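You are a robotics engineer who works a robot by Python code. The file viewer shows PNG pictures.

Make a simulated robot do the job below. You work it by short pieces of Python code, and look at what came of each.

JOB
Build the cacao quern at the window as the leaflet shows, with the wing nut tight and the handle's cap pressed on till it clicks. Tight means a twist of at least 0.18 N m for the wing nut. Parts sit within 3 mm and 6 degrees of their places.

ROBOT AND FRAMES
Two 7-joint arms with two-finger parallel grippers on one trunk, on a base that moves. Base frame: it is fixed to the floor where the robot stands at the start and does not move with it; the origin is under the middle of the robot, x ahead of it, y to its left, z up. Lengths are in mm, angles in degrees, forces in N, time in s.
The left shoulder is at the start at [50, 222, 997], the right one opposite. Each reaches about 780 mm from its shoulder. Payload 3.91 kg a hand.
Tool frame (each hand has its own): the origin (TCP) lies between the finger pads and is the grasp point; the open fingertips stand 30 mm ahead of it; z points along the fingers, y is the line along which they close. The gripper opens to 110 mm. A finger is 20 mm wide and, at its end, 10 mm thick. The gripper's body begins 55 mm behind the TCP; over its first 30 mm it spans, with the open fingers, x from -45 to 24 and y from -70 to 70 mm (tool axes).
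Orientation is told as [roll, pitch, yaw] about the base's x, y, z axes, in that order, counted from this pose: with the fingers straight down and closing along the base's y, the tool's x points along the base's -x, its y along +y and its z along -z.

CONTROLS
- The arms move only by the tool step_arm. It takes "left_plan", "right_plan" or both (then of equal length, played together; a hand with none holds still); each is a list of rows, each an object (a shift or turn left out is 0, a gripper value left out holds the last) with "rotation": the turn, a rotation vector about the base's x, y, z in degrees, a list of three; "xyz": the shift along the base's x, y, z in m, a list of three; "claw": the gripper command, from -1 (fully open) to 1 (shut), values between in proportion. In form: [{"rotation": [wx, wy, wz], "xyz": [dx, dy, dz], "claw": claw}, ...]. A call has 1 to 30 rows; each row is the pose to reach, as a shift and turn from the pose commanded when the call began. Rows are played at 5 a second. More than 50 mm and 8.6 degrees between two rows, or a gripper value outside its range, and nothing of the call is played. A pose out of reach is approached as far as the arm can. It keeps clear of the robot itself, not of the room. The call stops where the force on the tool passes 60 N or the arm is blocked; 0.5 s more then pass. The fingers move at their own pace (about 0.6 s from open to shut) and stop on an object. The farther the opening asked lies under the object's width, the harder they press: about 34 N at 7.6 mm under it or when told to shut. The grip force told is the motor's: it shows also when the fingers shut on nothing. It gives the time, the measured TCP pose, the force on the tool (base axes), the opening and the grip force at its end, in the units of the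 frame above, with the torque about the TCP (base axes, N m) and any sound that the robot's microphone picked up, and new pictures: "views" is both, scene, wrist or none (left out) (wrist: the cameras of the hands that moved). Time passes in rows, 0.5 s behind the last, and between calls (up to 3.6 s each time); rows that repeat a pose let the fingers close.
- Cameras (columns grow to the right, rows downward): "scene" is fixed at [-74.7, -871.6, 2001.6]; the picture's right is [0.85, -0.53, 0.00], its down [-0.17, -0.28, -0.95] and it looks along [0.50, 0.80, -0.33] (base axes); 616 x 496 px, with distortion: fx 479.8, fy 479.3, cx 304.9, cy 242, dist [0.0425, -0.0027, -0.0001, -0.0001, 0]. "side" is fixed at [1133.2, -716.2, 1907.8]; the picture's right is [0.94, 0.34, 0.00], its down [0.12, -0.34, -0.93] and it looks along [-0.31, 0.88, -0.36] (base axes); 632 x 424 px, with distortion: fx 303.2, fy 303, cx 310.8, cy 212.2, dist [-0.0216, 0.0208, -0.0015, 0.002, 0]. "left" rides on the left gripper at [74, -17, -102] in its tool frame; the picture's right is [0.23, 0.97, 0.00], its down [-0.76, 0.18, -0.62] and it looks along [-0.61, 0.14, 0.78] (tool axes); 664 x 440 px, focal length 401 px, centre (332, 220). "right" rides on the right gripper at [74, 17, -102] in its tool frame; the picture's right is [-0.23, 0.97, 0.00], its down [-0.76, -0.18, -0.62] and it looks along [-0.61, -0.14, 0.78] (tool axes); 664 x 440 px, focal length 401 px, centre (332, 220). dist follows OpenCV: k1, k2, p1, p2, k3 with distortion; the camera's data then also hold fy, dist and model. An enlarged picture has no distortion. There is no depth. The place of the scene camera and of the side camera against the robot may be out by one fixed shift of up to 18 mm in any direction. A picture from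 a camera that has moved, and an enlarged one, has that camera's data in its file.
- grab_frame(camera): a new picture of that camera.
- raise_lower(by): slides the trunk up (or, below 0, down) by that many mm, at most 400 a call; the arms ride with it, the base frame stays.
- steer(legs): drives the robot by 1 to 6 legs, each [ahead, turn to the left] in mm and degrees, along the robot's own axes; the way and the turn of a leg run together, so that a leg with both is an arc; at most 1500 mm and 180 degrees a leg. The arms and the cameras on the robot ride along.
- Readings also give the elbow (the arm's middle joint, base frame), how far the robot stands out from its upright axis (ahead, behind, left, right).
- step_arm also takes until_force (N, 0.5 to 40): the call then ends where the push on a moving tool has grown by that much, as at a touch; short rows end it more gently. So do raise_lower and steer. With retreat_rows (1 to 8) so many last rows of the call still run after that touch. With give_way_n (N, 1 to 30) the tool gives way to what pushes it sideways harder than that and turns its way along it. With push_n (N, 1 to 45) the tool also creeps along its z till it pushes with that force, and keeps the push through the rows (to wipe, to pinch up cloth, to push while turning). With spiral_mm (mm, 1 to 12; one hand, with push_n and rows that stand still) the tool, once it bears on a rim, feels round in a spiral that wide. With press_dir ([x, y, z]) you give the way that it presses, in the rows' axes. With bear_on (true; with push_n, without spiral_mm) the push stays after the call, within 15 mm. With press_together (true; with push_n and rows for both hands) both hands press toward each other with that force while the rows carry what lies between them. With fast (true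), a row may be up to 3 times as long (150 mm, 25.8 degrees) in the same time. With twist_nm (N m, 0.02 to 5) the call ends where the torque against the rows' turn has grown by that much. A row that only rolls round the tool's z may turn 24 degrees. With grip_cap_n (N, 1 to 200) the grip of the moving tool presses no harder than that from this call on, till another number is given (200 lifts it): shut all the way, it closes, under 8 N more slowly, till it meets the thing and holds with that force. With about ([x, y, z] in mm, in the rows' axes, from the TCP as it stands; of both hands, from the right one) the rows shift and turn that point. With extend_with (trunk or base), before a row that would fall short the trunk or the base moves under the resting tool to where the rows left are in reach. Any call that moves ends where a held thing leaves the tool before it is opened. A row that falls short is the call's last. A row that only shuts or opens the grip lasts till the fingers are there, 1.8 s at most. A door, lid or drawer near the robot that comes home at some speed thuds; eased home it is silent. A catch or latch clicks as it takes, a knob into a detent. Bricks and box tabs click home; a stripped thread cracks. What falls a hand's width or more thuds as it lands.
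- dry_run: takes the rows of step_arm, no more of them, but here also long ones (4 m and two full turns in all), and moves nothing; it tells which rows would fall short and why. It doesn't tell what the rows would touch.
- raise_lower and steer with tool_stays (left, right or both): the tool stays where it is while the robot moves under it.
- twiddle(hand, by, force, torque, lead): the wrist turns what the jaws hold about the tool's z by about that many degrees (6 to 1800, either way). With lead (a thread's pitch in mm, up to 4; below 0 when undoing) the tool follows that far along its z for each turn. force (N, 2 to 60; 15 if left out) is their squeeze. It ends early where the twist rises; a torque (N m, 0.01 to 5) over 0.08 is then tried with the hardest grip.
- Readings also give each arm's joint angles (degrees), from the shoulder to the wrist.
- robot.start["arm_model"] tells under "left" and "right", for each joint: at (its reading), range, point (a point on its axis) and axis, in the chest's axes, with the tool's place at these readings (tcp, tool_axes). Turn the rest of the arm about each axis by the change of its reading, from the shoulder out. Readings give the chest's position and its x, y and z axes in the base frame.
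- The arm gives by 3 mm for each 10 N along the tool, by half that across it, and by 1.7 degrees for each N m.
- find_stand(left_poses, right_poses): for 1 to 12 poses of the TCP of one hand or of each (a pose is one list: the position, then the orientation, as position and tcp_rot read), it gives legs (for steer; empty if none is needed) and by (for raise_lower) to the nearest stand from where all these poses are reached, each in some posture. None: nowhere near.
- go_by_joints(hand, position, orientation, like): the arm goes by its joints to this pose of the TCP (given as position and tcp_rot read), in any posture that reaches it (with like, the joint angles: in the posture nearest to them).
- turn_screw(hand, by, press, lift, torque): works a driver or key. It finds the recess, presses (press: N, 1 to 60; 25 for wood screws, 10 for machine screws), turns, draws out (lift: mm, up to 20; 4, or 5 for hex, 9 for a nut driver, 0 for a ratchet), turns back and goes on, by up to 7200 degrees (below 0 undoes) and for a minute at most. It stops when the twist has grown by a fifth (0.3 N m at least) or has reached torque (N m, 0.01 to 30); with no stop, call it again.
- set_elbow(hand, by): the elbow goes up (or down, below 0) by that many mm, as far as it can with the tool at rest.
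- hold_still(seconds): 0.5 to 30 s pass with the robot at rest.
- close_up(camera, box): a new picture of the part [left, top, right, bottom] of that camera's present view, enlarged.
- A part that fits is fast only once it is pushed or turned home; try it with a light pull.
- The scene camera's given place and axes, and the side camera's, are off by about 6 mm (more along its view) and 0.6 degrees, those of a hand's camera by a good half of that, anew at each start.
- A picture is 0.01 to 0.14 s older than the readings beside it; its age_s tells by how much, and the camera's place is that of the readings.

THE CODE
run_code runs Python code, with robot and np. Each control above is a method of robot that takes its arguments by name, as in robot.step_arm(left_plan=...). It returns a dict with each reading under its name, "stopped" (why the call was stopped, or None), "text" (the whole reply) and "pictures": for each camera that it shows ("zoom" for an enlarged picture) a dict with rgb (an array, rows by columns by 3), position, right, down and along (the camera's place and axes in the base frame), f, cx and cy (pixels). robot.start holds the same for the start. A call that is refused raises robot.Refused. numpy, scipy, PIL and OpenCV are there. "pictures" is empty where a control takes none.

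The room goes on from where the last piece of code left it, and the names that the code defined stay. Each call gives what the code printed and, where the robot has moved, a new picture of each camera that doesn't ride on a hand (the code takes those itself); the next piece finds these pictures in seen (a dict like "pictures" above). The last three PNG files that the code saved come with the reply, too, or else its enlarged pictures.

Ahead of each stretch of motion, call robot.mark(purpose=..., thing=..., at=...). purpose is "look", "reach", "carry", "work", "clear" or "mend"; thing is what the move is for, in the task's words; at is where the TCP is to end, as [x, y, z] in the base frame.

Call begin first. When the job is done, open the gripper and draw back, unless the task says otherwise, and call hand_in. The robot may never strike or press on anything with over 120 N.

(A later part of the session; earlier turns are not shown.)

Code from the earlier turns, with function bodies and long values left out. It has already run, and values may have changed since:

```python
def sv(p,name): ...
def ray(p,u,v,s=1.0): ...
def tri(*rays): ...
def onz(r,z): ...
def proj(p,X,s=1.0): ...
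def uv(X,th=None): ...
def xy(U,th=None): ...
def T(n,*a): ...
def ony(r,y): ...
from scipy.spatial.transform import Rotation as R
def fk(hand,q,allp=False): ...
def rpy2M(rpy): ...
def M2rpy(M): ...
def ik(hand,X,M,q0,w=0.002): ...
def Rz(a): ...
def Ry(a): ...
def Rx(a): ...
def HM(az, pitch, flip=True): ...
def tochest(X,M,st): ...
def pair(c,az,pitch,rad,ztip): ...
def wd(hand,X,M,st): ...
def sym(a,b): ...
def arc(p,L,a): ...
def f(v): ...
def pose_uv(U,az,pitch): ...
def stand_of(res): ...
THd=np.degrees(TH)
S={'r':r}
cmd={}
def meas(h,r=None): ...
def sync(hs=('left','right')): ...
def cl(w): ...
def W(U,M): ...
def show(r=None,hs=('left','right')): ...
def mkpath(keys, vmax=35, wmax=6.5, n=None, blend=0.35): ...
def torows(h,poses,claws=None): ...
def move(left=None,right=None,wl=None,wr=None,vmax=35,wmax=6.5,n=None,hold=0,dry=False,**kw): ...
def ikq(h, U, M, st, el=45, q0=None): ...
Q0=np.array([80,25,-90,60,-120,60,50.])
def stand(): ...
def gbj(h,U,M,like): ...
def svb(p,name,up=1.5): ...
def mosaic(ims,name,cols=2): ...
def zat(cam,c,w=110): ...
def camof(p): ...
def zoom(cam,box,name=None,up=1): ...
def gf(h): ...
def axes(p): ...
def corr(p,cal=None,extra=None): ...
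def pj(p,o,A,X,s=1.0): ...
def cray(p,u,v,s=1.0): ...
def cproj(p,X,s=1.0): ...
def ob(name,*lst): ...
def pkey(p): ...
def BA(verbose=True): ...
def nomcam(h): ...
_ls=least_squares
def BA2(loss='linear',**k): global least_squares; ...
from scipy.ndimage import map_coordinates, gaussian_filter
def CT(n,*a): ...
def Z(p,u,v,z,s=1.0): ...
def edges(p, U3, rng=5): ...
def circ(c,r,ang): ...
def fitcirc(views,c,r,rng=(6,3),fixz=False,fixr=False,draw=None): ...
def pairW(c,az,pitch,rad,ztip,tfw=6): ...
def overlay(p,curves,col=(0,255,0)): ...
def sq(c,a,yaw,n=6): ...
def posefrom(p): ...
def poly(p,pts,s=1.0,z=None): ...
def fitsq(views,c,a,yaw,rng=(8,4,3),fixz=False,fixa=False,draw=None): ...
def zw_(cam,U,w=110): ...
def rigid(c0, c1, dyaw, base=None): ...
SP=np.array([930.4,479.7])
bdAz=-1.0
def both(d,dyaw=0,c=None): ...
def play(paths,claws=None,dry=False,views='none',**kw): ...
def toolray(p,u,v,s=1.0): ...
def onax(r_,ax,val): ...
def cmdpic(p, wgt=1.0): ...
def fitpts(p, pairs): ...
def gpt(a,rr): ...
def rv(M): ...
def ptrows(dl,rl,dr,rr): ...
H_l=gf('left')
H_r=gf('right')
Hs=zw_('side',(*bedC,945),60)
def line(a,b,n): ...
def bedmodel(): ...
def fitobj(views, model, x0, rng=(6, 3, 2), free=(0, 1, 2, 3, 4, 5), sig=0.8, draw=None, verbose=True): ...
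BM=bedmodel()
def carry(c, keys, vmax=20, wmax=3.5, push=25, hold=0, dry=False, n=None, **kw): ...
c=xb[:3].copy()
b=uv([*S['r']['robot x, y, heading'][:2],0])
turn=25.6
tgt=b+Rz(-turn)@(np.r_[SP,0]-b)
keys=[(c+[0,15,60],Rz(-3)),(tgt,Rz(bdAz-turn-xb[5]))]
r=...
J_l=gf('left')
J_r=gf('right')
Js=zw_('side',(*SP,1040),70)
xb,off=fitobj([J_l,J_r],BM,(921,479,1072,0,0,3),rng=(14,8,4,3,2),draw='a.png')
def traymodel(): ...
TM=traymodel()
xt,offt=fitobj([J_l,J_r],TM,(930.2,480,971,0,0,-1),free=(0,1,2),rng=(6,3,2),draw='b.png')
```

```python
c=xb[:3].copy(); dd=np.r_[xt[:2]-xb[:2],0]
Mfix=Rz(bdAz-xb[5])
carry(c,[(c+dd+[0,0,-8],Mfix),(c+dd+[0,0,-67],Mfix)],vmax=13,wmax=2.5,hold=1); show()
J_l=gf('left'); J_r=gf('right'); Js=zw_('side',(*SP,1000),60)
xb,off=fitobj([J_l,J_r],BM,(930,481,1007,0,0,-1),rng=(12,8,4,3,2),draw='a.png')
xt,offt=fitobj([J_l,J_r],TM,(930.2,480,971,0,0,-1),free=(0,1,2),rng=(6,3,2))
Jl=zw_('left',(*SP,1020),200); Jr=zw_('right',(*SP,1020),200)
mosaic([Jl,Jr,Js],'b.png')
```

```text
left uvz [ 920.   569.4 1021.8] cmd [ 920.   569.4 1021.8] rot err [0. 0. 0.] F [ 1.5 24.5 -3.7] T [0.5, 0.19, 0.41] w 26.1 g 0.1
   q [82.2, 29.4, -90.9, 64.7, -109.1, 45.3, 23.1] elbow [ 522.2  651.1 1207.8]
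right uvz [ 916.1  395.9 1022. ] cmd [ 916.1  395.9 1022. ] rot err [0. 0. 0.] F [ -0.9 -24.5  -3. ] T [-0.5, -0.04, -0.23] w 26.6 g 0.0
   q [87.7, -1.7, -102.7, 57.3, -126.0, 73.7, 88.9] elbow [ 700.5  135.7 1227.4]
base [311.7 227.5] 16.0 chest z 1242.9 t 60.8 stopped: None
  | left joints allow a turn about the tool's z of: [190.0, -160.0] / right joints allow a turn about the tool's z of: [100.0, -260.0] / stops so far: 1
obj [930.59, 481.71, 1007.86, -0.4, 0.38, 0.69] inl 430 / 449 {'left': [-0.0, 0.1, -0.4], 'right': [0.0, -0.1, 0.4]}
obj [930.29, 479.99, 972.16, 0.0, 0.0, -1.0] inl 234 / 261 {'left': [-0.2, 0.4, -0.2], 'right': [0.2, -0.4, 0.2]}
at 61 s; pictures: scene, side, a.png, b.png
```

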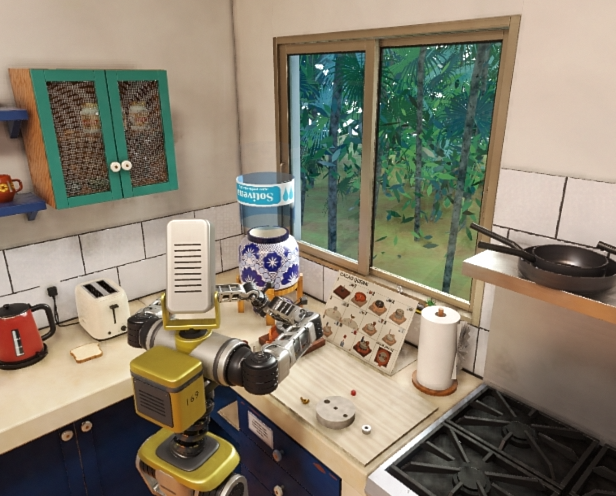

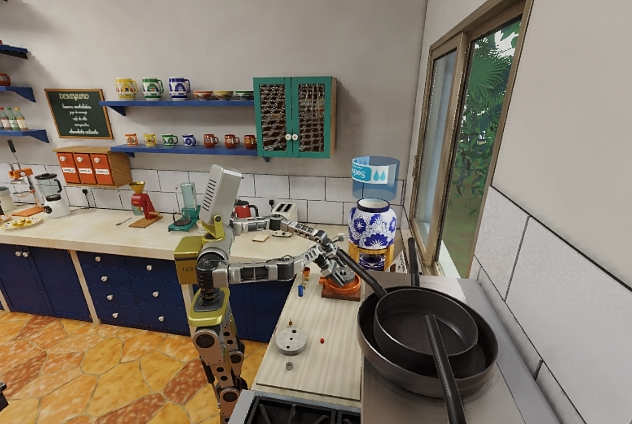

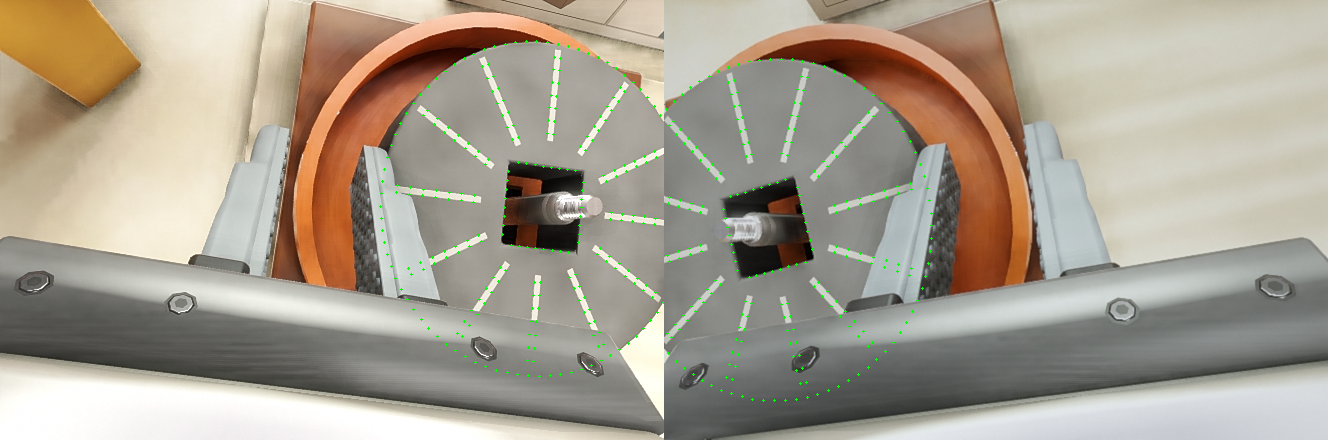

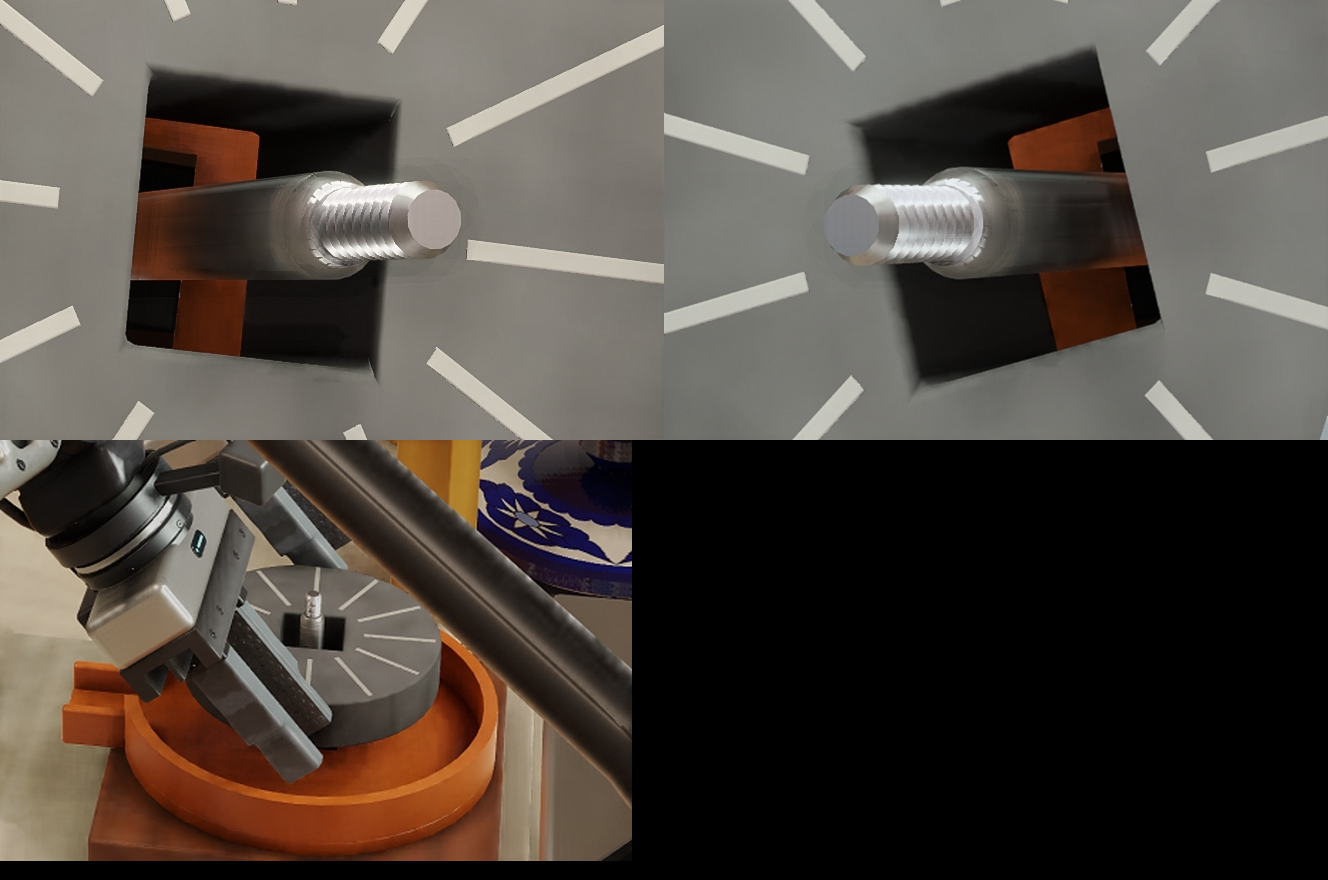

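```python
tp=CT('tip',(Jl,435,220),(Jr,188,225))
c=xb[:3].copy(); dd=np.r_[(tp[:2]+xt[:2])/2-xb[:2],0]; print(dd)
Mfix=Rz(bdAz-xb[5])
carry(c,[(c+dd+[0,0,-5],Mfix),(c+dd+[0,0,-20],Mfix)],vmax=5,wmax=1.0); show()
r=S['r']; fz=r['left_ft_force'][2]+r['right_ft_force'][2]
if fz<-3:
    c=c+dd+[0,0,-20]
    carry(c,[(c+[0,0,-15],np.eye(3))],vmax=5,hold=1); show()
J_l=gf('left'); J_r=gf('right'); Js=zw_('side',(*SP,980),60)
xb,off=fitobj([J_l,J_r],BM,(930,481,(S['r']['left_position'][2]+S['r']['right_position'][2])/2-14,0,0,-1),rng=(12,8,4,3,2))
xt,offt=fitobj([J_l,J_r],TM,(930.2,480,971,0,0,-1),free=(0,1,2),rng=(6,3,2))
mosaic([J_l,J_r,Js],'a.png')
```

```text
tip [ 930.1  480.3 1030.7] [0.1 0.1]
[-0.4 -1.6  0. ]
left uvz [ 921.2  568.5 1003.8] cmd [ 921.2  568.5 1003.8] rot err [0. 0. 0.] F [ 4.  25.  -4.3] T [0.54, 0.09, 0.44] w 26.0 g 0.1
   q [80.2, 28.3, -90.9, 62.2, -108.5, 43.1, 20.0] elbow [ 524.1  648.6 1194.6]
right uvz [ 913.7  393.9 1002.7] cmd [ 913.7  393.9 1002.7] rot err [0. 0. 0.] F [ -2.4 -25.7  -3.5] T [-0.55, -0.03, -0.19] w 26.5 g 0.0
   q [85.7, -2.9, -103.8, 55.6, -127.1, 73.4, 90.9] elbow [ 698.2  141.7 1216.5]
base [311.7 227.5] 16.0 chest z 1242.9 t 62.5 stopped: None
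  | left joints allow a turn about the tool's z of: [190.0, -160.0] / right joints allow a turn about the tool's z of: [90.0, -270.0] / stops so far: 1
left uvz [921.7 567.5 990.2] cmd [921.7 567.5 990.2] rot err [0. 0. 0.] F [ 3.9 24.2  0.3] T [0.49, 0.12, 0.42] w 26.1 g 0.1
   q [78.8, 27.9, -91.1, 61.4, -109.3, 41.3, 20.0] elbow [ 524.7  644.4 1191. ]
right uvz [914.7 392.4 990.2] cmd [914.7 392.4 990.2] rot err [0. 0. 0.] F [ -2.1 -25.7   0.8] T [-0.39, -0.06, -0.2] w 26.5 g 0.2
   q [84.3, -3.4, -104.5, 54.5, -128.3, 72.3, 91.7] elbow [ 697.5  146.2 1209.1]
base [311.7 227.5] 16.0 chest z 1243.7 t 63.9 stopped: None
  | left joints allow a turn about the tool's z of: [190.0, -160.0] / right joints allow a turn about the tool's z of: [90.0, -270.0] / stops so far: 1
obj [930.23, 480.69, 976.22, 0.02, 0.08, -1.07] inl 413 / 434 {'left': [0.4, 0.2, -0.5], 'right': [-0.4, -0.2, 0.5]}
obj [930.45, 480.76, 972.42, 0.0, 0.0, -1.0] inl 171 / 183 {'left': [0.3, 0.6, -0.4], 'right': [-0.3, -0.6, 0.4]}
at 64 s; pictures: scene, side, a.png
```

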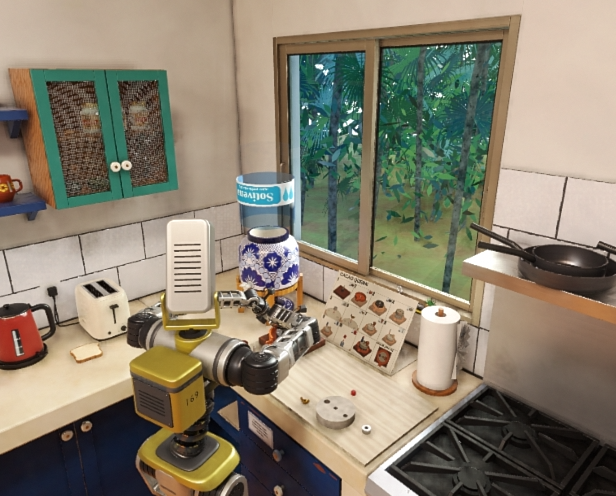

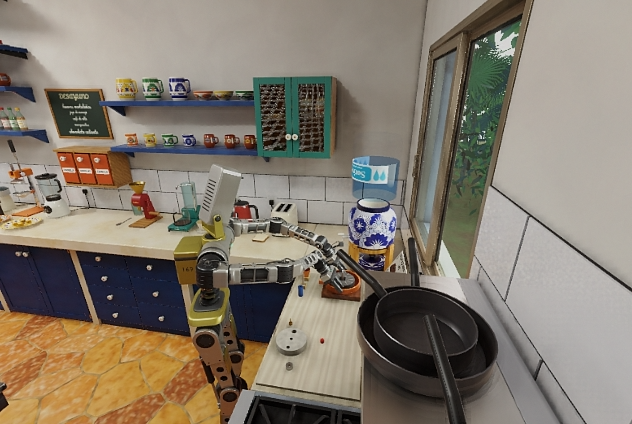

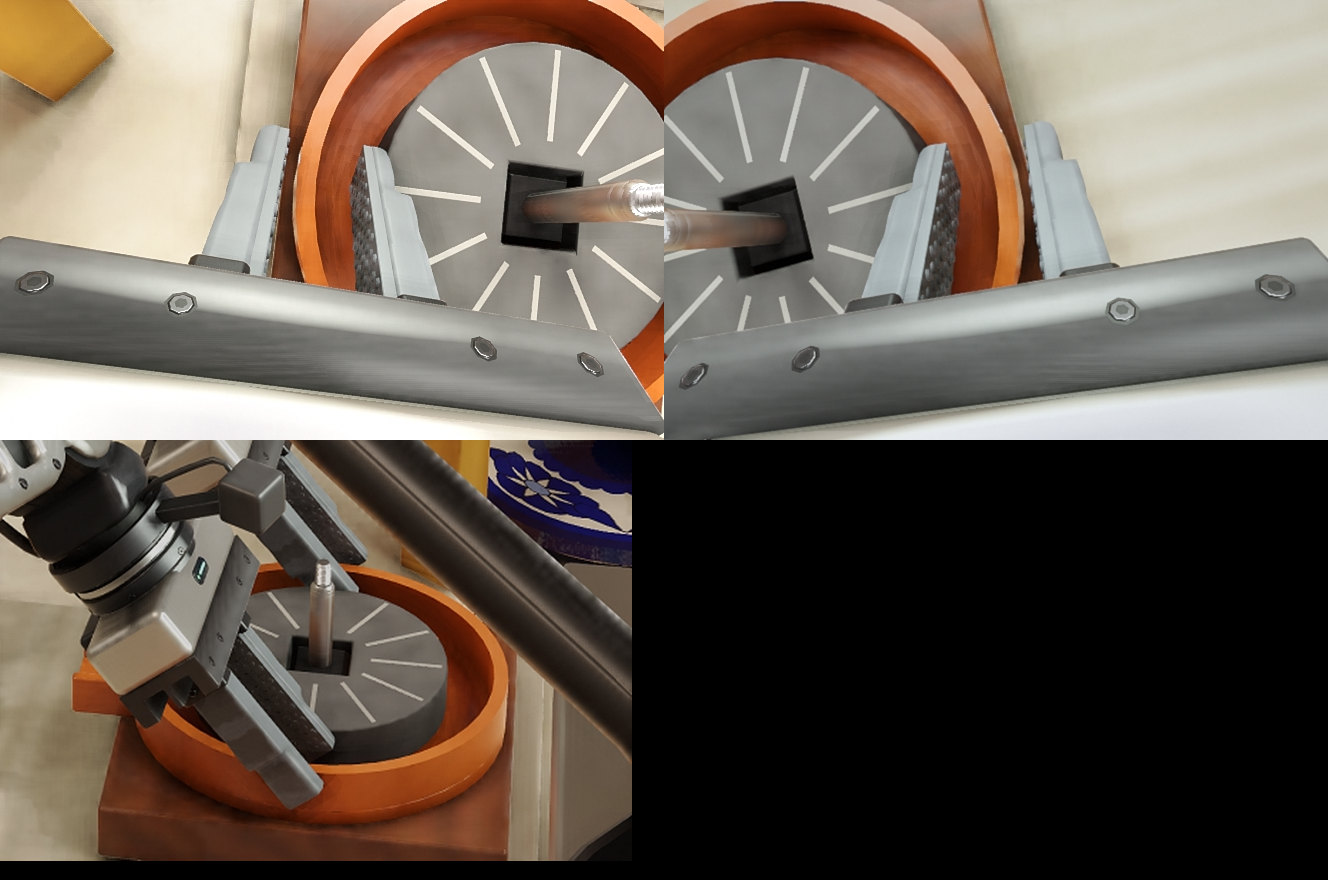

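```python
sync()
def spread(d,dz=0):
    n=cmd['left'][0]-cmd['right'][0]; n[2]=0; n/=np.linalg.norm(n)
    return (cmd['left'][0]+n*d+[0,0,dz],cmd['left'][1]),(cmd['right'][0]-n*d+[0,0,dz],cmd['right'][1])
robot.mark(purpose='clear',thing='bed stone',at=[float(v) for v in spread(10,100)[0][0]])
move(*spread(8),n=3); show()
```

```text
left uvz [924.1 568.4 990.5] cmd [922.1 575.5 990.2] rot err [-0.7  0.1 -0.6] F [ 3.2 16.2  0.1] T [0.28, 0.04, 0.33] w 27.3 g 0.0
   q [78.5, 27.9, -90.4, 60.5, -107.2, 41.0, 17.3] elbow [ 524.4  644.6 1187.1]
right uvz [913.1 391.5 990.6] cmd [914.4 384.4 990.2] rot err [0.8 0.2 0.5] F [  1.  -13.   -1.5] T [-0.26, -0.09, -0.17] w 28.9 g 0.0
   q [84.5, -2.0, -104.5, 57.0, -128.7, 72.0, 92.9] elbow [ 701.1  137.9 1208. ]
base [311.8 227.6] 16.0 chest z 1243.0 t 64.8 stopped: None
  | left joints allow a turn about the tool's z of: [190.0, -160.0] / right joints allow a turn about the tool's z of: [90.0, -270.0] / stops so far: 1
at 65 s; pictures: scene, side
```

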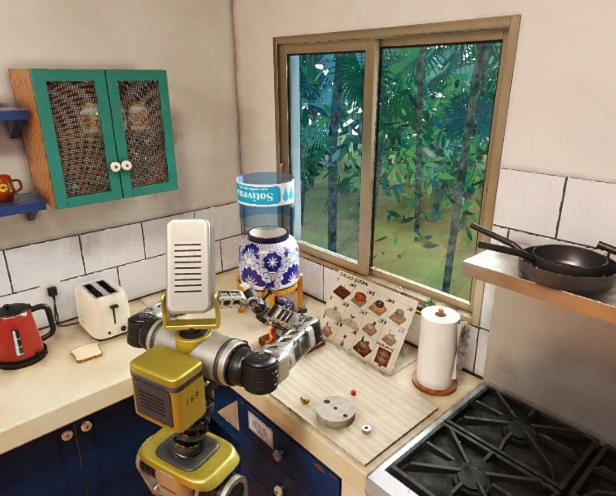

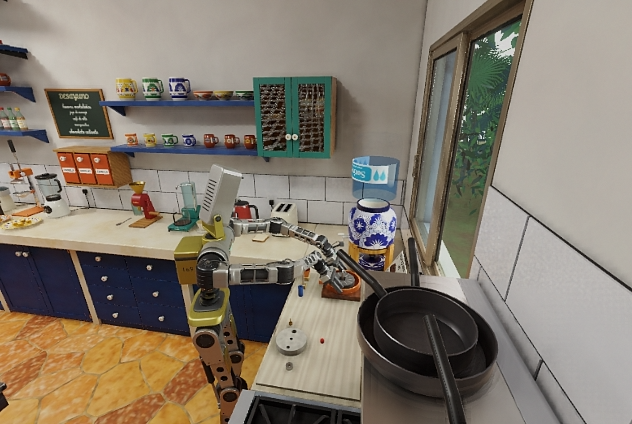

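```python
a=spread(18)[0]; b_=spread(11)[1]
move(a,b_,n=3); show()
r=S['r']
if abs(uv(r['left_ft_force'])[1])<3 and abs(uv(r['right_ft_force'])[1])<3:
    sync()
    move(*spread(2,100),vmax=28); show()
    K_l=gf('left'); K_r=gf('right'); mosaic([K_l,K_r],'a.png')
```

```text
left uvz [923.4 575.4 991.1] cmd [922.8 593.5 990.2] rot err [-1.9 -0.2 -2. ] F [ 0.5 -0.2  0.5] T [-0.01, 0.0, 0.02] w 29.9 g 0.2
   q [77.9, 28.3, -88.9, 58.7, -103.1, 40.6, 11.6] elbow [ 522.7  645.3 1185.4]
right uvz [907.1 388.  992.8] cmd [913.9 373.4 990.2] rot err [1.8 0.5 1.3] F [-0.2  0.4 -0.4] T [-0.01, 0.03, -0.03] w 30.3 g 0.0
   q [84.9, 0.4, -104.4, 61.2, -129.3, 71.7, 94.3] elbow [ 706.5  125.3 1215. ]
base [311.6 227.6] 16.0 chest z 1242.7 t 65.8 stopped: None
  | left joints allow a turn about the tool's z of: [180.0, -170.0] / right joints allow a turn about the tool's z of: [90.0, -270.0] / stops so far: 1
left uvz [ 922.2  576.3 1092.6] cmd [ 923.5  577.4 1091.1] rot err [-0.1 -0.  -0.1] F [-0.7 -0.1 -0.5] T [0.0, 0.01, -0.03] w 29.9 g 0.0
   q [87.2, 30.7, -85.7, 63.2, -99.8, 51.7, 11.9] elbow [ 518.6  657.7 1231.2]
right uvz [ 908.4  387.  1093.1] cmd [ 906.9  386.  1092.8] rot err [ 0.1 -0.1  0.1] F [ 0.3 -0.5 -1. ] T [-0.01, 0.0, 0.0] w 30.3 g 0.0
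   q [94.4, 2.7, -98.3, 65.7, -122.7, 79.7, 88.7] elbow [ 706.   114.4 1262.5]
base [311.7 227.5] 16.0 chest z 1242.7 t 67.4 stopped: None
  | left joints allow a turn about the tool's z of: [180.0, -160.0] / right joints allow a turn about the tool's z of: [100.0, -260.0] / stops so far: 1
at 67 s; pictures: scene, side, a.png
```

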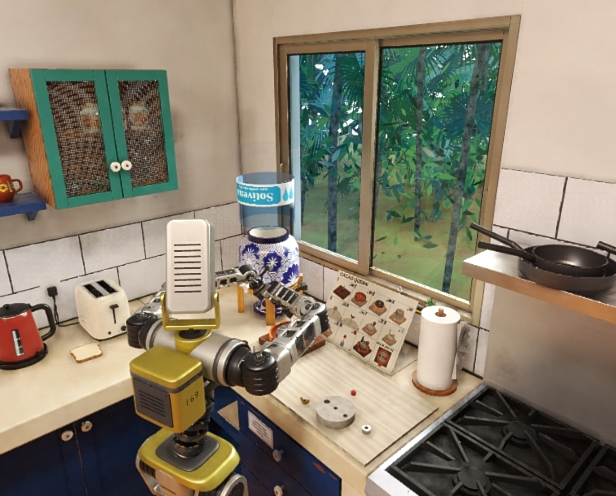

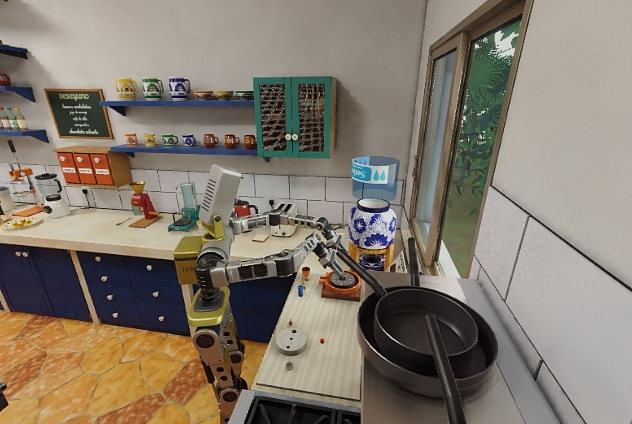

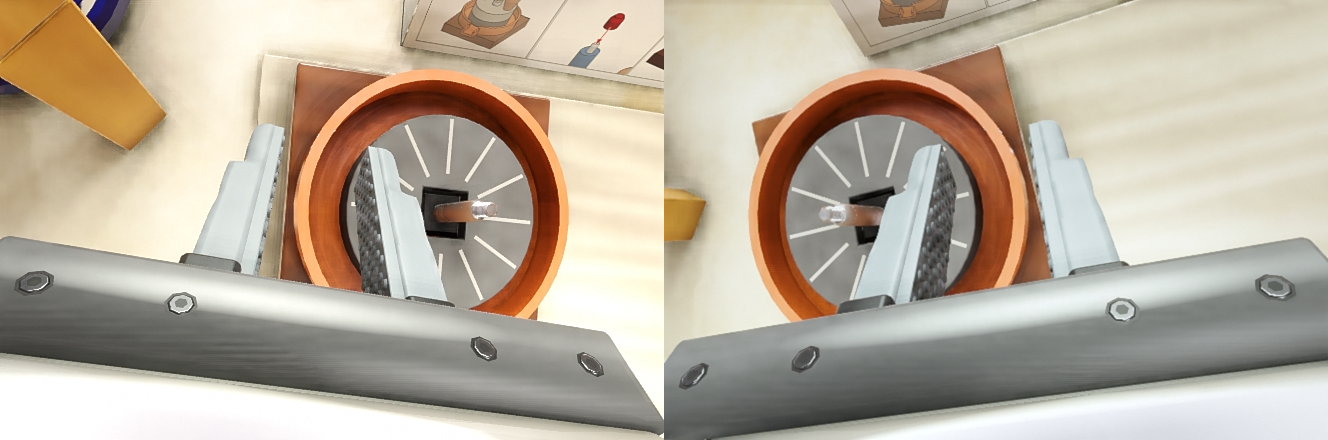

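```python
def jac(h,q,hd):
    x,M=fk(h,q); J=np.zeros((6,7)); Q=Rz(hd)
    for i in range(7):
        dq=np.array(q,float); dq[i]+=0.01; x2,M2=fk(h,dq)
        J[:3,i]=Q@(x2-x)/1000/np.radians(.01); J[3:,i]=Q@R.from_matrix(M2@M.T).as_rotvec()/np.radians(.01)
    return J
def defl(h,q,hd,F,Tq,cj):
    J=jac(h,q,hd); d=J@(cj*(J.T@np.r_[F,Tq])); return np.r_[d[:3]*1000,np.degrees(d[3:])]
DD=[('left',[78.8,27.9,-91.1,61.4,-109.3,41.3,20],16,(3.6,24.3,0),(0.49,0.12,0.42),(-0.2,18.5,-1.1),(1.9,0.2,2.0)),
('right',[84.3,-3.4,-104.5,54.5,-128.3,72.3,91.7],16,(-2.1,-25.7,0.8),(-0.39,-0.06,-0.2),(6.2,-14.9,-2.7),(-1.8,-0.5,-1.3)),
('left',[77.4,-4.2,-101,45.9,-133.4,60.7,77.6],-9.6,(-1.5,24.3,4.1),(0.35,0.06,0.1),(3.9,np.nan,0.4),(1.5,0.2,1.5)),
('right',[81.9,26.3,-106.4,65,-123.4,39.7,53.9],-9.6,(-0.4,-23.3,0.9),(-0.37,-0.03,-0.2),(-1.5,np.nan,1.5),(-1.5,-0.5,-1.5))]
Js_=[jac(d[0],d[1],d[2]) for d in DD]
def f(lc):
    cj=np.exp(lc); res=[]
    for J,(h,q,hd,F,Tq,dx,dr) in zip(Js_,DD):
        d=J@(cj*(J.T@np.r_[F,uv(Tq)])); e=np.r_[(d[:3]*1000-dx)/1.2,(np.degrees(d[3:])-uv(dr))/0.2]; res+=list(e[~np.isnan(e)])
    return np.r_[res,np.diff(lc)/0.7]
s=_ls(f,np.log(np.full(7,0.002))); CJ=np.exp(s.x); print('stiffness Nm/rad',1/CJ,np.round(s.fun,1))
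runC=np.array([743.5,53.1])
for c_,az,z,hd in [(runC,-80,930,-25),(runC,-60,940,-25),(runC,-40,940,-25),(runC,-20,940,-25),(runC,0,940,-25),((850,30),1,1000,-25),((976,3),1,1060,-25),(SP,45,1060,19),(SP,45,997,19),(SP,15,997,19),(SP,-14,997,19)]:
    L,Rr=pair(np.array(c_)+(Rz(az)@[7,0,0])[:2],az,40,88,z); st=(311.7,227.5,hd,1243); o=[]
    for h,p_,sg in (('left',L,1),('right',Rr,-1)):
        q,e=ikq(h,*p_,st,15,Q0); F=Rz(az)@[0,25*sg,-4.7]; Tq=np.cross((20*p_[1][:,2]-sg*23*(Rz(az)@[0,1,0]))/1000,F)
        d=defl(h,q,hd,F,Tq,CJ); o.append((np.round(q),e,Rz(-az)@d[:3],Rz(-az)@d[3:]))
    print(c_,az,hd); [print('   ',*a) for a in o]
```

```text
stiffness Nm/rad [ 797.4 1183.1  540.8  692.5  177.7  264.6  209.6] [-0.   0.3  1.1 -1.4  0.8 -2.3 -0.4  1.8 -0.1  1.8  0.2 -1.9  2.7 -0.8  0.3 -1.7  0.9  1.5 -1.8 -0.7  2.  -0.8 -0.6  1.1 -0.4  1.9 -0.6  0.3]
[743.5  53.1] -80 -25
    [  86.   38. -111.   92.  -95.   26.    1.] 0.0 [-3.6 13.7  0.9] [1.4 0.2 1.1]
    [  87.   -5. -115.   93. -111.  103.  157.] 0.0 [ -1.3 -10.1  -5.6] [-2.3  0.3 -0.4]
[743.5  53.1] -60 -25
    [  88.   42. -114.  106. -134.   36.   55.] 0.0 [-1.4 15.6 -2.4] [1.6 0.5 1.7]
    [  89.    5. -115.  107. -124.   98.  142.] 0.0 [ -0.5 -10.7  -6.5] [-2.3  0.5 -0.8]
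[743.5  53.1] -40 -25
    [  89.   40. -116.  116. -148.   56.   87.] 0.0 [ 0.5 13.9 -4.5] [1.5 0.5 2. ]
    [  89.   16. -116.  114. -138.   87.  124.] 0.0 [ -0.2 -11.6  -6.9] [-2.   0.7 -1.4]
[743.5  53.1] -20 -25
    [  89.   31. -118.  120. -147.   76.  111.] 0.0 [-0.3 12.1 -6.5] [1.7 0.7 1.7]
    [  89.   26. -116.  114. -146.   70.  103.] 0.0 [  0.6 -12.9  -5.9] [-1.6  0.6 -1.8]
[743.5  53.1] 0 -25
    [  89.   20. -117.  118. -136.   92.  132.] 0.0 [-0.8 11.6 -7.1] [2.2 0.7 1.2]
    [  88.   32. -115.  109. -144.   49.   78.] 0.0 [  0.4 -15.4  -3.8] [-1.6  0.4 -2. ]
(850, 30) 1 -25
    [  95.   25. -110.  102. -129.   84.  111.] 0.0 [ 1.2 11.4 -7.8] [1.9 0.6 1.5]
    [  93.   22. -108.   83. -117.   43.   51.] 0.0 [ -0.9 -17.9  -4.2] [-1.7  0.6 -1.8]
(976, 3) 1 -25
    [  97.   19. -106.   70. -119.   73.   85.] 0.0 [ 4.7 13.3 -6.7] [1.7 0.3 1.8]
    [  87.  -12.  -65.    8. -110.   51.   -8.] 0.4 [ -4.  -20.2  -4.5] [-1.7  0.7 -1.6]
[930.4 479.7] 45 19
    [  98.   16. -105.   76. -120.   78.   92.] 0.0 [ 4.2 11.9 -6.8] [1.6 0.4 1.7]
    [  95.   11. -105.   49.  -88.   43.   16.] 0.0 [ -2.5 -19.6  -3.2] [-1.7  0.5 -1.6]
[930.4 479.7] 45 19
    [  91.   15. -108.   74. -125.   74.   96.] 0.0 [ 3.9 12.9 -7.4] [1.7 0.3 1.7]
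    [  88.    9. -107.   46.  -90.   38.   16.] 0.0 [ -2.8 -20.   -2.7] [-1.7  0.5 -1.5]
[930.4 479.7] 15 19
    [  91.   23. -108.   70. -118.   48.   60.] 0.0 [ 1.  19.  -5.8] [1.8 0.5 1.9]
    [  90.   10. -107.   65. -122.   58.   75.] 0.0 [  4.  -17.2  -5.7] [-1.8  0.3 -1.9]
[930.4 479.7] -14 19
    [  88.   17. -106.   43.  -71.   37.  -12.] 0.0 [-5.4 18.2 -1.3] [1.6 0.3 1.4]
    [  90.   -2. -107.   59. -122.   80.  101.] 0.0 [ 3.9 -9.9 -6.4] [-1.6  0.3 -1.4]
at 67 s; pictures: none, as the robot has not moved
```

```python
runAz=-80
robot.mark(purpose='reach',thing='runner stone',at=[float(v) for v in pairW(runC,runAz,40,93,930,7)[0][0]])
r=robot.steer(legs=[[0,-41]]); S['r']=r; sync(); show()
ks=[pairW((850,35),-58,40,96,1040,7),pairW(runC+[15,0],-76,40,97,990,7),pairW(runC,runAz,40,97,960,7)]
print(move([k[0] for k in ks],[k[1] for k in ks],vmax=28,wmax=5,dry=True)['text'])
L_l=gf('left'); L_r=gf('right'); mosaic([L_l,L_r],'a.png')
```

```text
left uvz [1005.3   98.2 1091.7] cmd [1005.3   98.2 1091.7] rot err [0. 0. 0.] F [-0.4  0.1  0. ] T [0.0, 0.0, 0.02] w 29.9 g 0.1
   q [87.2, 30.6, -85.6, 63.0, -99.8, 51.7, 11.8] elbow [ 751.1  422.7 1232.2]
right uvz [ 870.   -35.8 1092.1] cmd [ 870.   -35.8 1092.1] rot err [0. 0. 0.] F [ 0.2 -0.5  0.2] T [-0.02, 0.01, 0.02] w 30.3 g 0.0
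   q [94.4, 2.6, -98.3, 65.5, -122.8, 79.6, 88.6] elbow [ 539.1 -111.4 1259.9]
base [311.9 227.2] -24.4 chest z 1242.7 t 70.0 stopped: None
  | stops so far: 1
every row is in reach
at 70 s; pictures: scene, side, a.png
```

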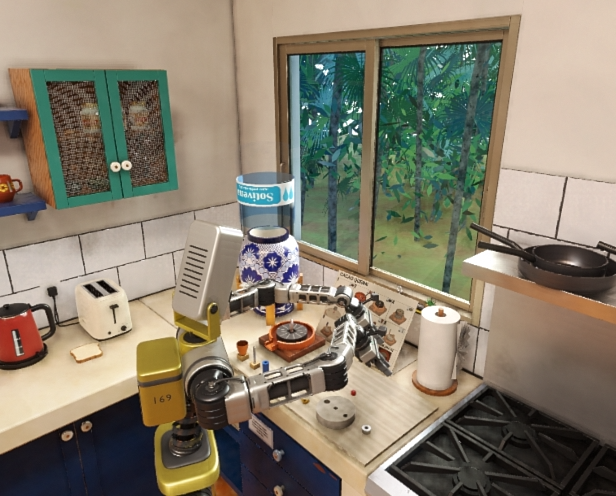

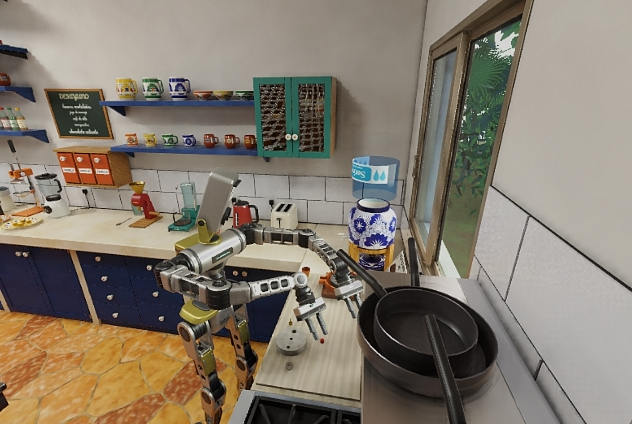

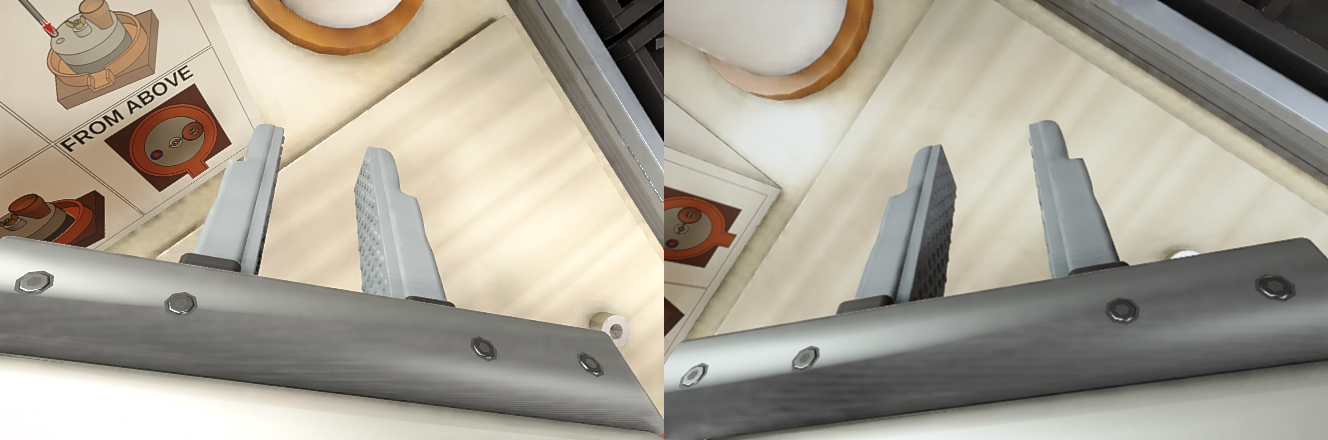

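```python
move([k[0] for k in ks],[k[1] for k in ks],vmax=28,wmax=5); show()
def runmodel(rc=7,rb=10,rs=8,db=43.5,ds=47.5):
    A_=np.arange(0,360,15.)
    return [circ((0,0,-0.3),64.7,np.arange(0,360,3.)),circ((0,0,0),rc,A_),circ((0,db,0),rb,A_),circ((0,-ds,0),rs,A_)]
M_l=gf('left'); M_r=gf('right'); Ml=zw_('left',(*runC,940),300); Mr=zw_('right',(*runC,940),300)
xr,off=fitobj([M_l,M_r],runmodel(),(*runC,939.8,0,0,-4.6),free=(0,1,2,5),rng=(8,4,3,2),draw='a.png')
for n_,c_,r_ in (('c',(743.4,53.2),7),('big',(747.1,96.4),10),('small',(739.8,6),8)):
    fitcirc([cp for cp in (Ml,Mr)],(*c_,xr[2]),r_,rng=(12,6,3))
mosaic([Ml,Mr],'b.png')
```

```text
left uvz [835.1  80.6 986. ] cmd [836.9  82.  983. ] rot err [-0.1  0.  -0.1] F [-0.4 -0.7 -0.1] T [0.0, -0.02, 0.02] w 29.9 g 0.0
   q [74.7, 40.4, -89.6, 92.9, -100.1, 41.1, -3.1] elbow [ 737.   476.1 1183.1]
right uvz [644.9  49.6 986.8] cmd [645.8  48.4 983. ] rot err [ 0.2 -0.2  0.2] F [-0.1  0.  -0.8] T [0.0, -0.05, 0.01] w 30.3 g 0.1
   q [95.3, -4.7, -115.9, 100.1, -102.9, 100.7, 160.8] elbow [ 552.6  -79.1 1263.3]
base [311.9 227.2] -24.4 chest z 1242.7 t 72.9 stopped: None
  | left joints allow a turn about the tool's z of: [170.0, -180.0] / right joints allow a turn about the tool's z of: [10.0, -330.0] / stops so far: 1
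obj [743.29, 53.01, 940.28, 0.0, 0.0, -4.31] inl 303 / 342 {'left': [-0.3, 0.4, 0.1], 'right': [0.3, -0.4, -0.1]}
circle [743.15, 52.94, 940.76, 6.98] inliers 104 / 167
circle [746.26, 95.38, 940.48, 10.59] inliers 61 / 75
circle [739.69, 6.75, 940.86, 7.65] inliers 77 / 95
at 73 s; pictures: scene, side, a.png, b.png
```

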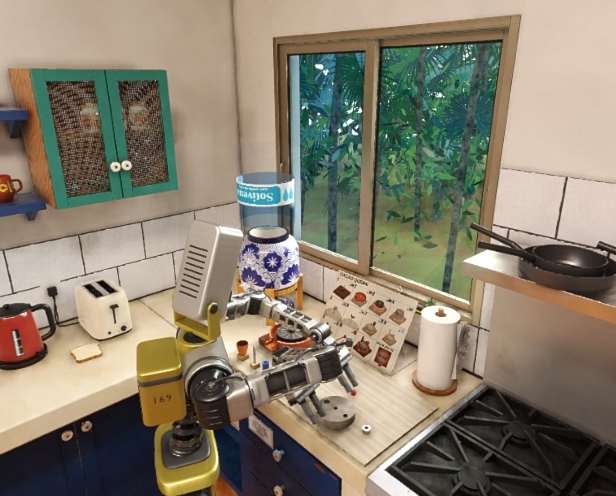

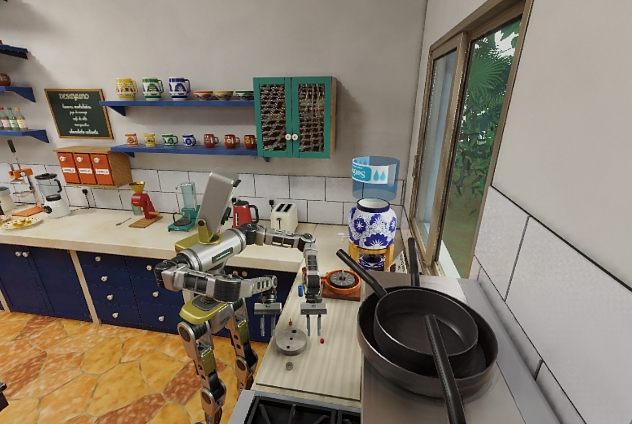

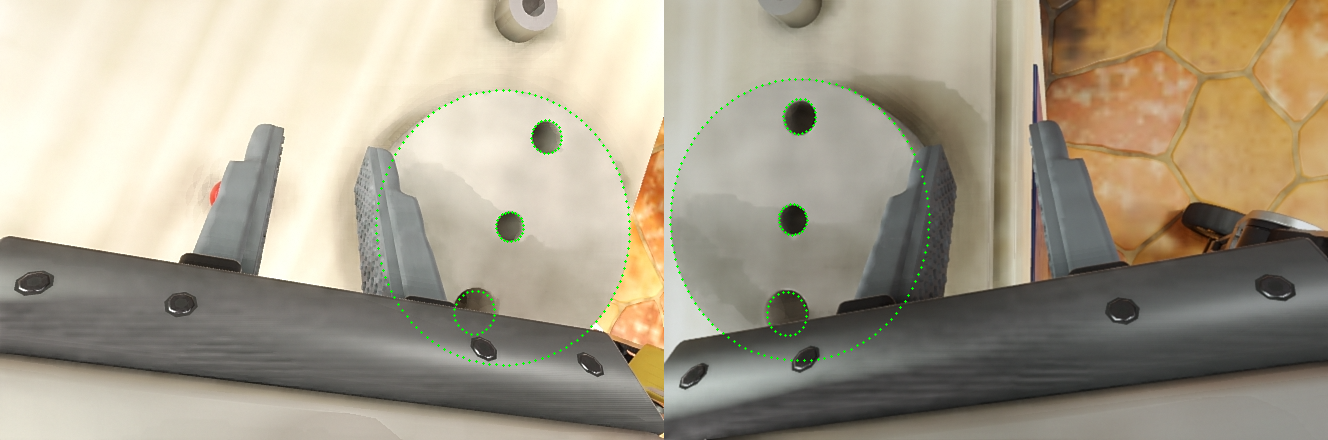

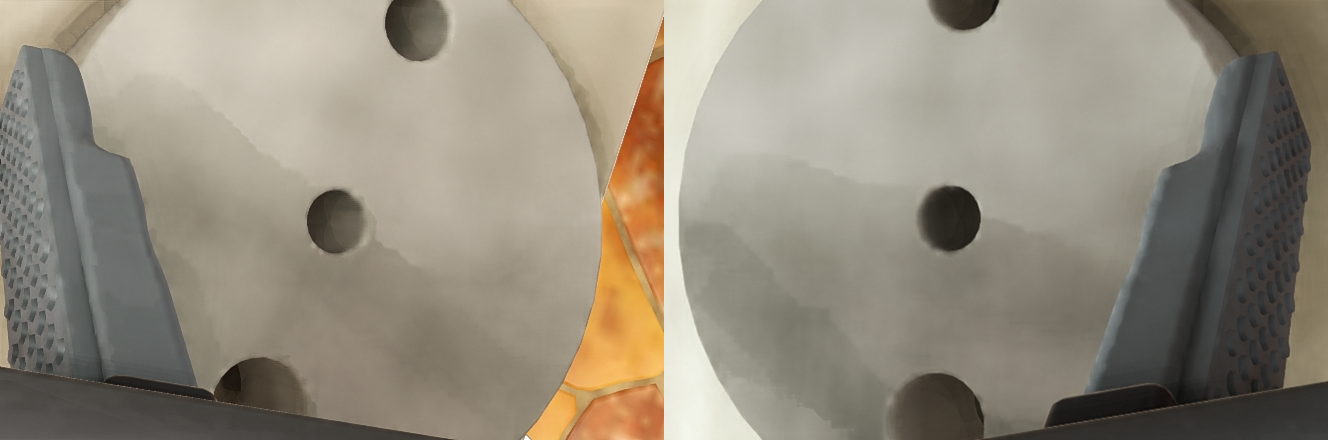

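```python
def truth(h,p,off):
    X,M=posefrom(p); return X-xy(off[h])
for h,p in (('left',M_l),('right',M_r)):
    cmd[h]=(truth(h,p,off)+[0,0,-0.3],cmd[h][1]); print(uv(cmd[h][0]))
runC=np.array([743.4,53.05]); RM=runmodel(7,10.7,7.65,42.5,46.3)
def stone_defl(h,c,az,z,hd,Fs=25,Wt=4.7,el=10,q0=None):
    sg=1 if h=='left' else -1
    p_=pair(np.array(c)[:2]+(Rz(az)@[7,0,0])[:2],az,40,87.6,z)[0 if sg>0 else 1]
    b=uv([*S['r']['robot x, y, heading'][:2],0]); st=(b[0],b[1],hd,1243)
    q,e=ikq(h,*p_,st,el,Q0 if q0 is None else q0); F=Rz(az)@[0,Fs*sg,-Wt]; Tq=np.cross((20*p_[1][:,2]-sg*23*(Rz(az)@[0,1,0]))/1000,F)
    return p_,defl(h,q,hd,F,Tq,CJ),q
hd=stand()[2]; tg={}
for h,sg,el in (('left',1,0),('right',-1,25)):
    p_,d,q=stone_defl(h,runC,runAz,930.5,hd,Wt=0,el=el); Q=Rz(runAz); dl=Q.T@d[:3]; print(h,dl,Q.T@d[3:],q)
    M=R.from_rotvec(-np.radians(d[3:])).as_matrix()@p_[1]
    X=p_[0]-Q@[dl[0],0,dl[2]]+Q@[0,sg*5.5,0]
    tg[h]=[W(X+Q@[0,sg*2,14],M),W(X,M)]
robot.mark(purpose='reach',thing='runner stone',at=[float(v) for v in tg['left'][1][0]])
move(tg['left'],tg['right'],vmax=14); show()
M_l=gf('left'); M_r=gf('right')
xr,off=fitobj([M_l,M_r],RM,(*runC,939.8,0,0,-4.3),free=(0,1,2,5),rng=(8,4,3,2))
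if np.linalg.norm(xr[:2]-runC)<2.5:
    z0=[{'xyz':[0,0,0],'rotation':[0,0,0]}]*6
    r=robot.step_arm(left_plan=z0,right_plan=z0,push_n=26,press_together=True); S['r']=r; show()
M_l=gf('left'); M_r=gf('right'); Ms=zw_('side',(*runC,930),70)
xr,off=fitobj([M_l,M_r],RM,(*runC,939.8,0,0,-4.3),free=(0,1,2,5),rng=(8,4,3,2))
mosaic([M_l,M_r,Ms],'a.png')
def grip_state(xr):
    # where the stone lies on each inner finger, and the hands' tilt
    for h in ('left','right'):
        X,M=meas(h); X=uv(X); M=Rz(-THd)@M; y=M[:,1]; az=np.degrees(np.arctan2(y[0],-y[1])); Q=Rz(az); tip=X+30*M[:,2]
        print(h,'az %.1f roll %.1f pitch %.1f'%(az,np.degrees(np.arcsin(-y[2])),np.degrees(np.arccos(-M[2,2]))),'tip rel. to top centre (t,r,h)',Q.T@(tip-xr[:3]))
grip_state(xr)
```

```text
[835.4  80.1 985.8]
[644.   49.9 985. ]
left [-2.1 15.2  4.3] [ 1.7 -0.2  1.2] [  72.5   39.2  -92.5   91.4 -102.6   36.9   -2.4]
right [-1.  -9.8 -4.3] [-2.1  0.2 -0.6] [  93.1   -7.9 -120.8   94.  -103.9   96.   159.8]
left uvz [834.4  81.9 948.8] cmd [833.3  79.2 949.2] rot err [ 0.1  0.  -0.2] F [-0.8  0.2  0. ] T [0.01, 0.01, -0.01] w 29.9 g 0.0
   q [70.7, 38.9, -89.9, 88.6, -97.2, 38.6, -9.2] elbow [ 733.7  466.  1163.5]
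right uvz [650.1  46.8 957.5] cmd [649.8  48.  957.8] rot err [ 0.1 -0.2  0.3] F [-0.7 -0.7  0.5] T [-0.02, -0.01, -0.02] w 30.3 g 0.1
   q [92.4, -5.4, -119.2, 98.1, -107.5, 97.8, 162.1] elbow [ 554.   -75.1 1245.4]
base [311.9 227.2] -24.4 chest z 1242.7 t 74.4 stopped: None
  | left joints allow a turn about the tool's z of: [160.0, -180.0] / right joints allow a turn about the tool's z of: [20.0, -330.0] / stops so far: 1
obj [742.89, 53.07, 940.94, 0.0, 0.0, -4.19] inl 269 / 293 {'left': [-0.6, 1.4, -0.3], 'right': [0.6, -1.4, 0.3]}
left uvz [829.5  81.6 951. ] cmd [833.3  79.2 949.2] rot err [ 0.6 -1.2  1.1] F [21.8  3.4 -4. ] T [0.1, -0.45, 0.3] w 26.9 g 0.0
   q [70.9, 39.4, -90.6, 91.2, -103.0, 38.2, -3.1] elbow [ 732.6  471.3 1162.7]
right uvz [656.9  47.9 958.2] cmd [649.8  48.  957.8] rot err [-0.7  1.2 -0.4] F [-26.5  -5.9   8.6] T [-0.14, 0.31, -0.24] w 26.4 g 0.1
   q [92.1, -6.6, -118.8, 94.7, -106.1, 98.2, 159.4] elbow [ 554.1  -70.6 1242.7]
base [311.9 227.2] -24.4 chest z 1242.0 t 75.7 stopped: None
  | left joints allow a turn about the tool's z of: [170.0, -180.0] / right joints allow a turn about the tool's z of: [20.0, -330.0] / stops so far: 1
obj [745.7, 54.41, 940.99, 0.0, 0.0, -3.83] inl 260 / 302 {'left': [-0.1, 0.4, 0.2], 'right': [0.1, -0.4, -0.2]}
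left az -80.1 roll -0.3 pitch 39.6 tip rel. to top centre (t,r,h) [  6.8  87.1 -13.1]
right az -79.8 roll 0.7 pitch 40.4 tip rel. to top centre (t,r,h) [ 10.1 -88.3  -5.6]
at 76 s; pictures: scene, side, a.png
```

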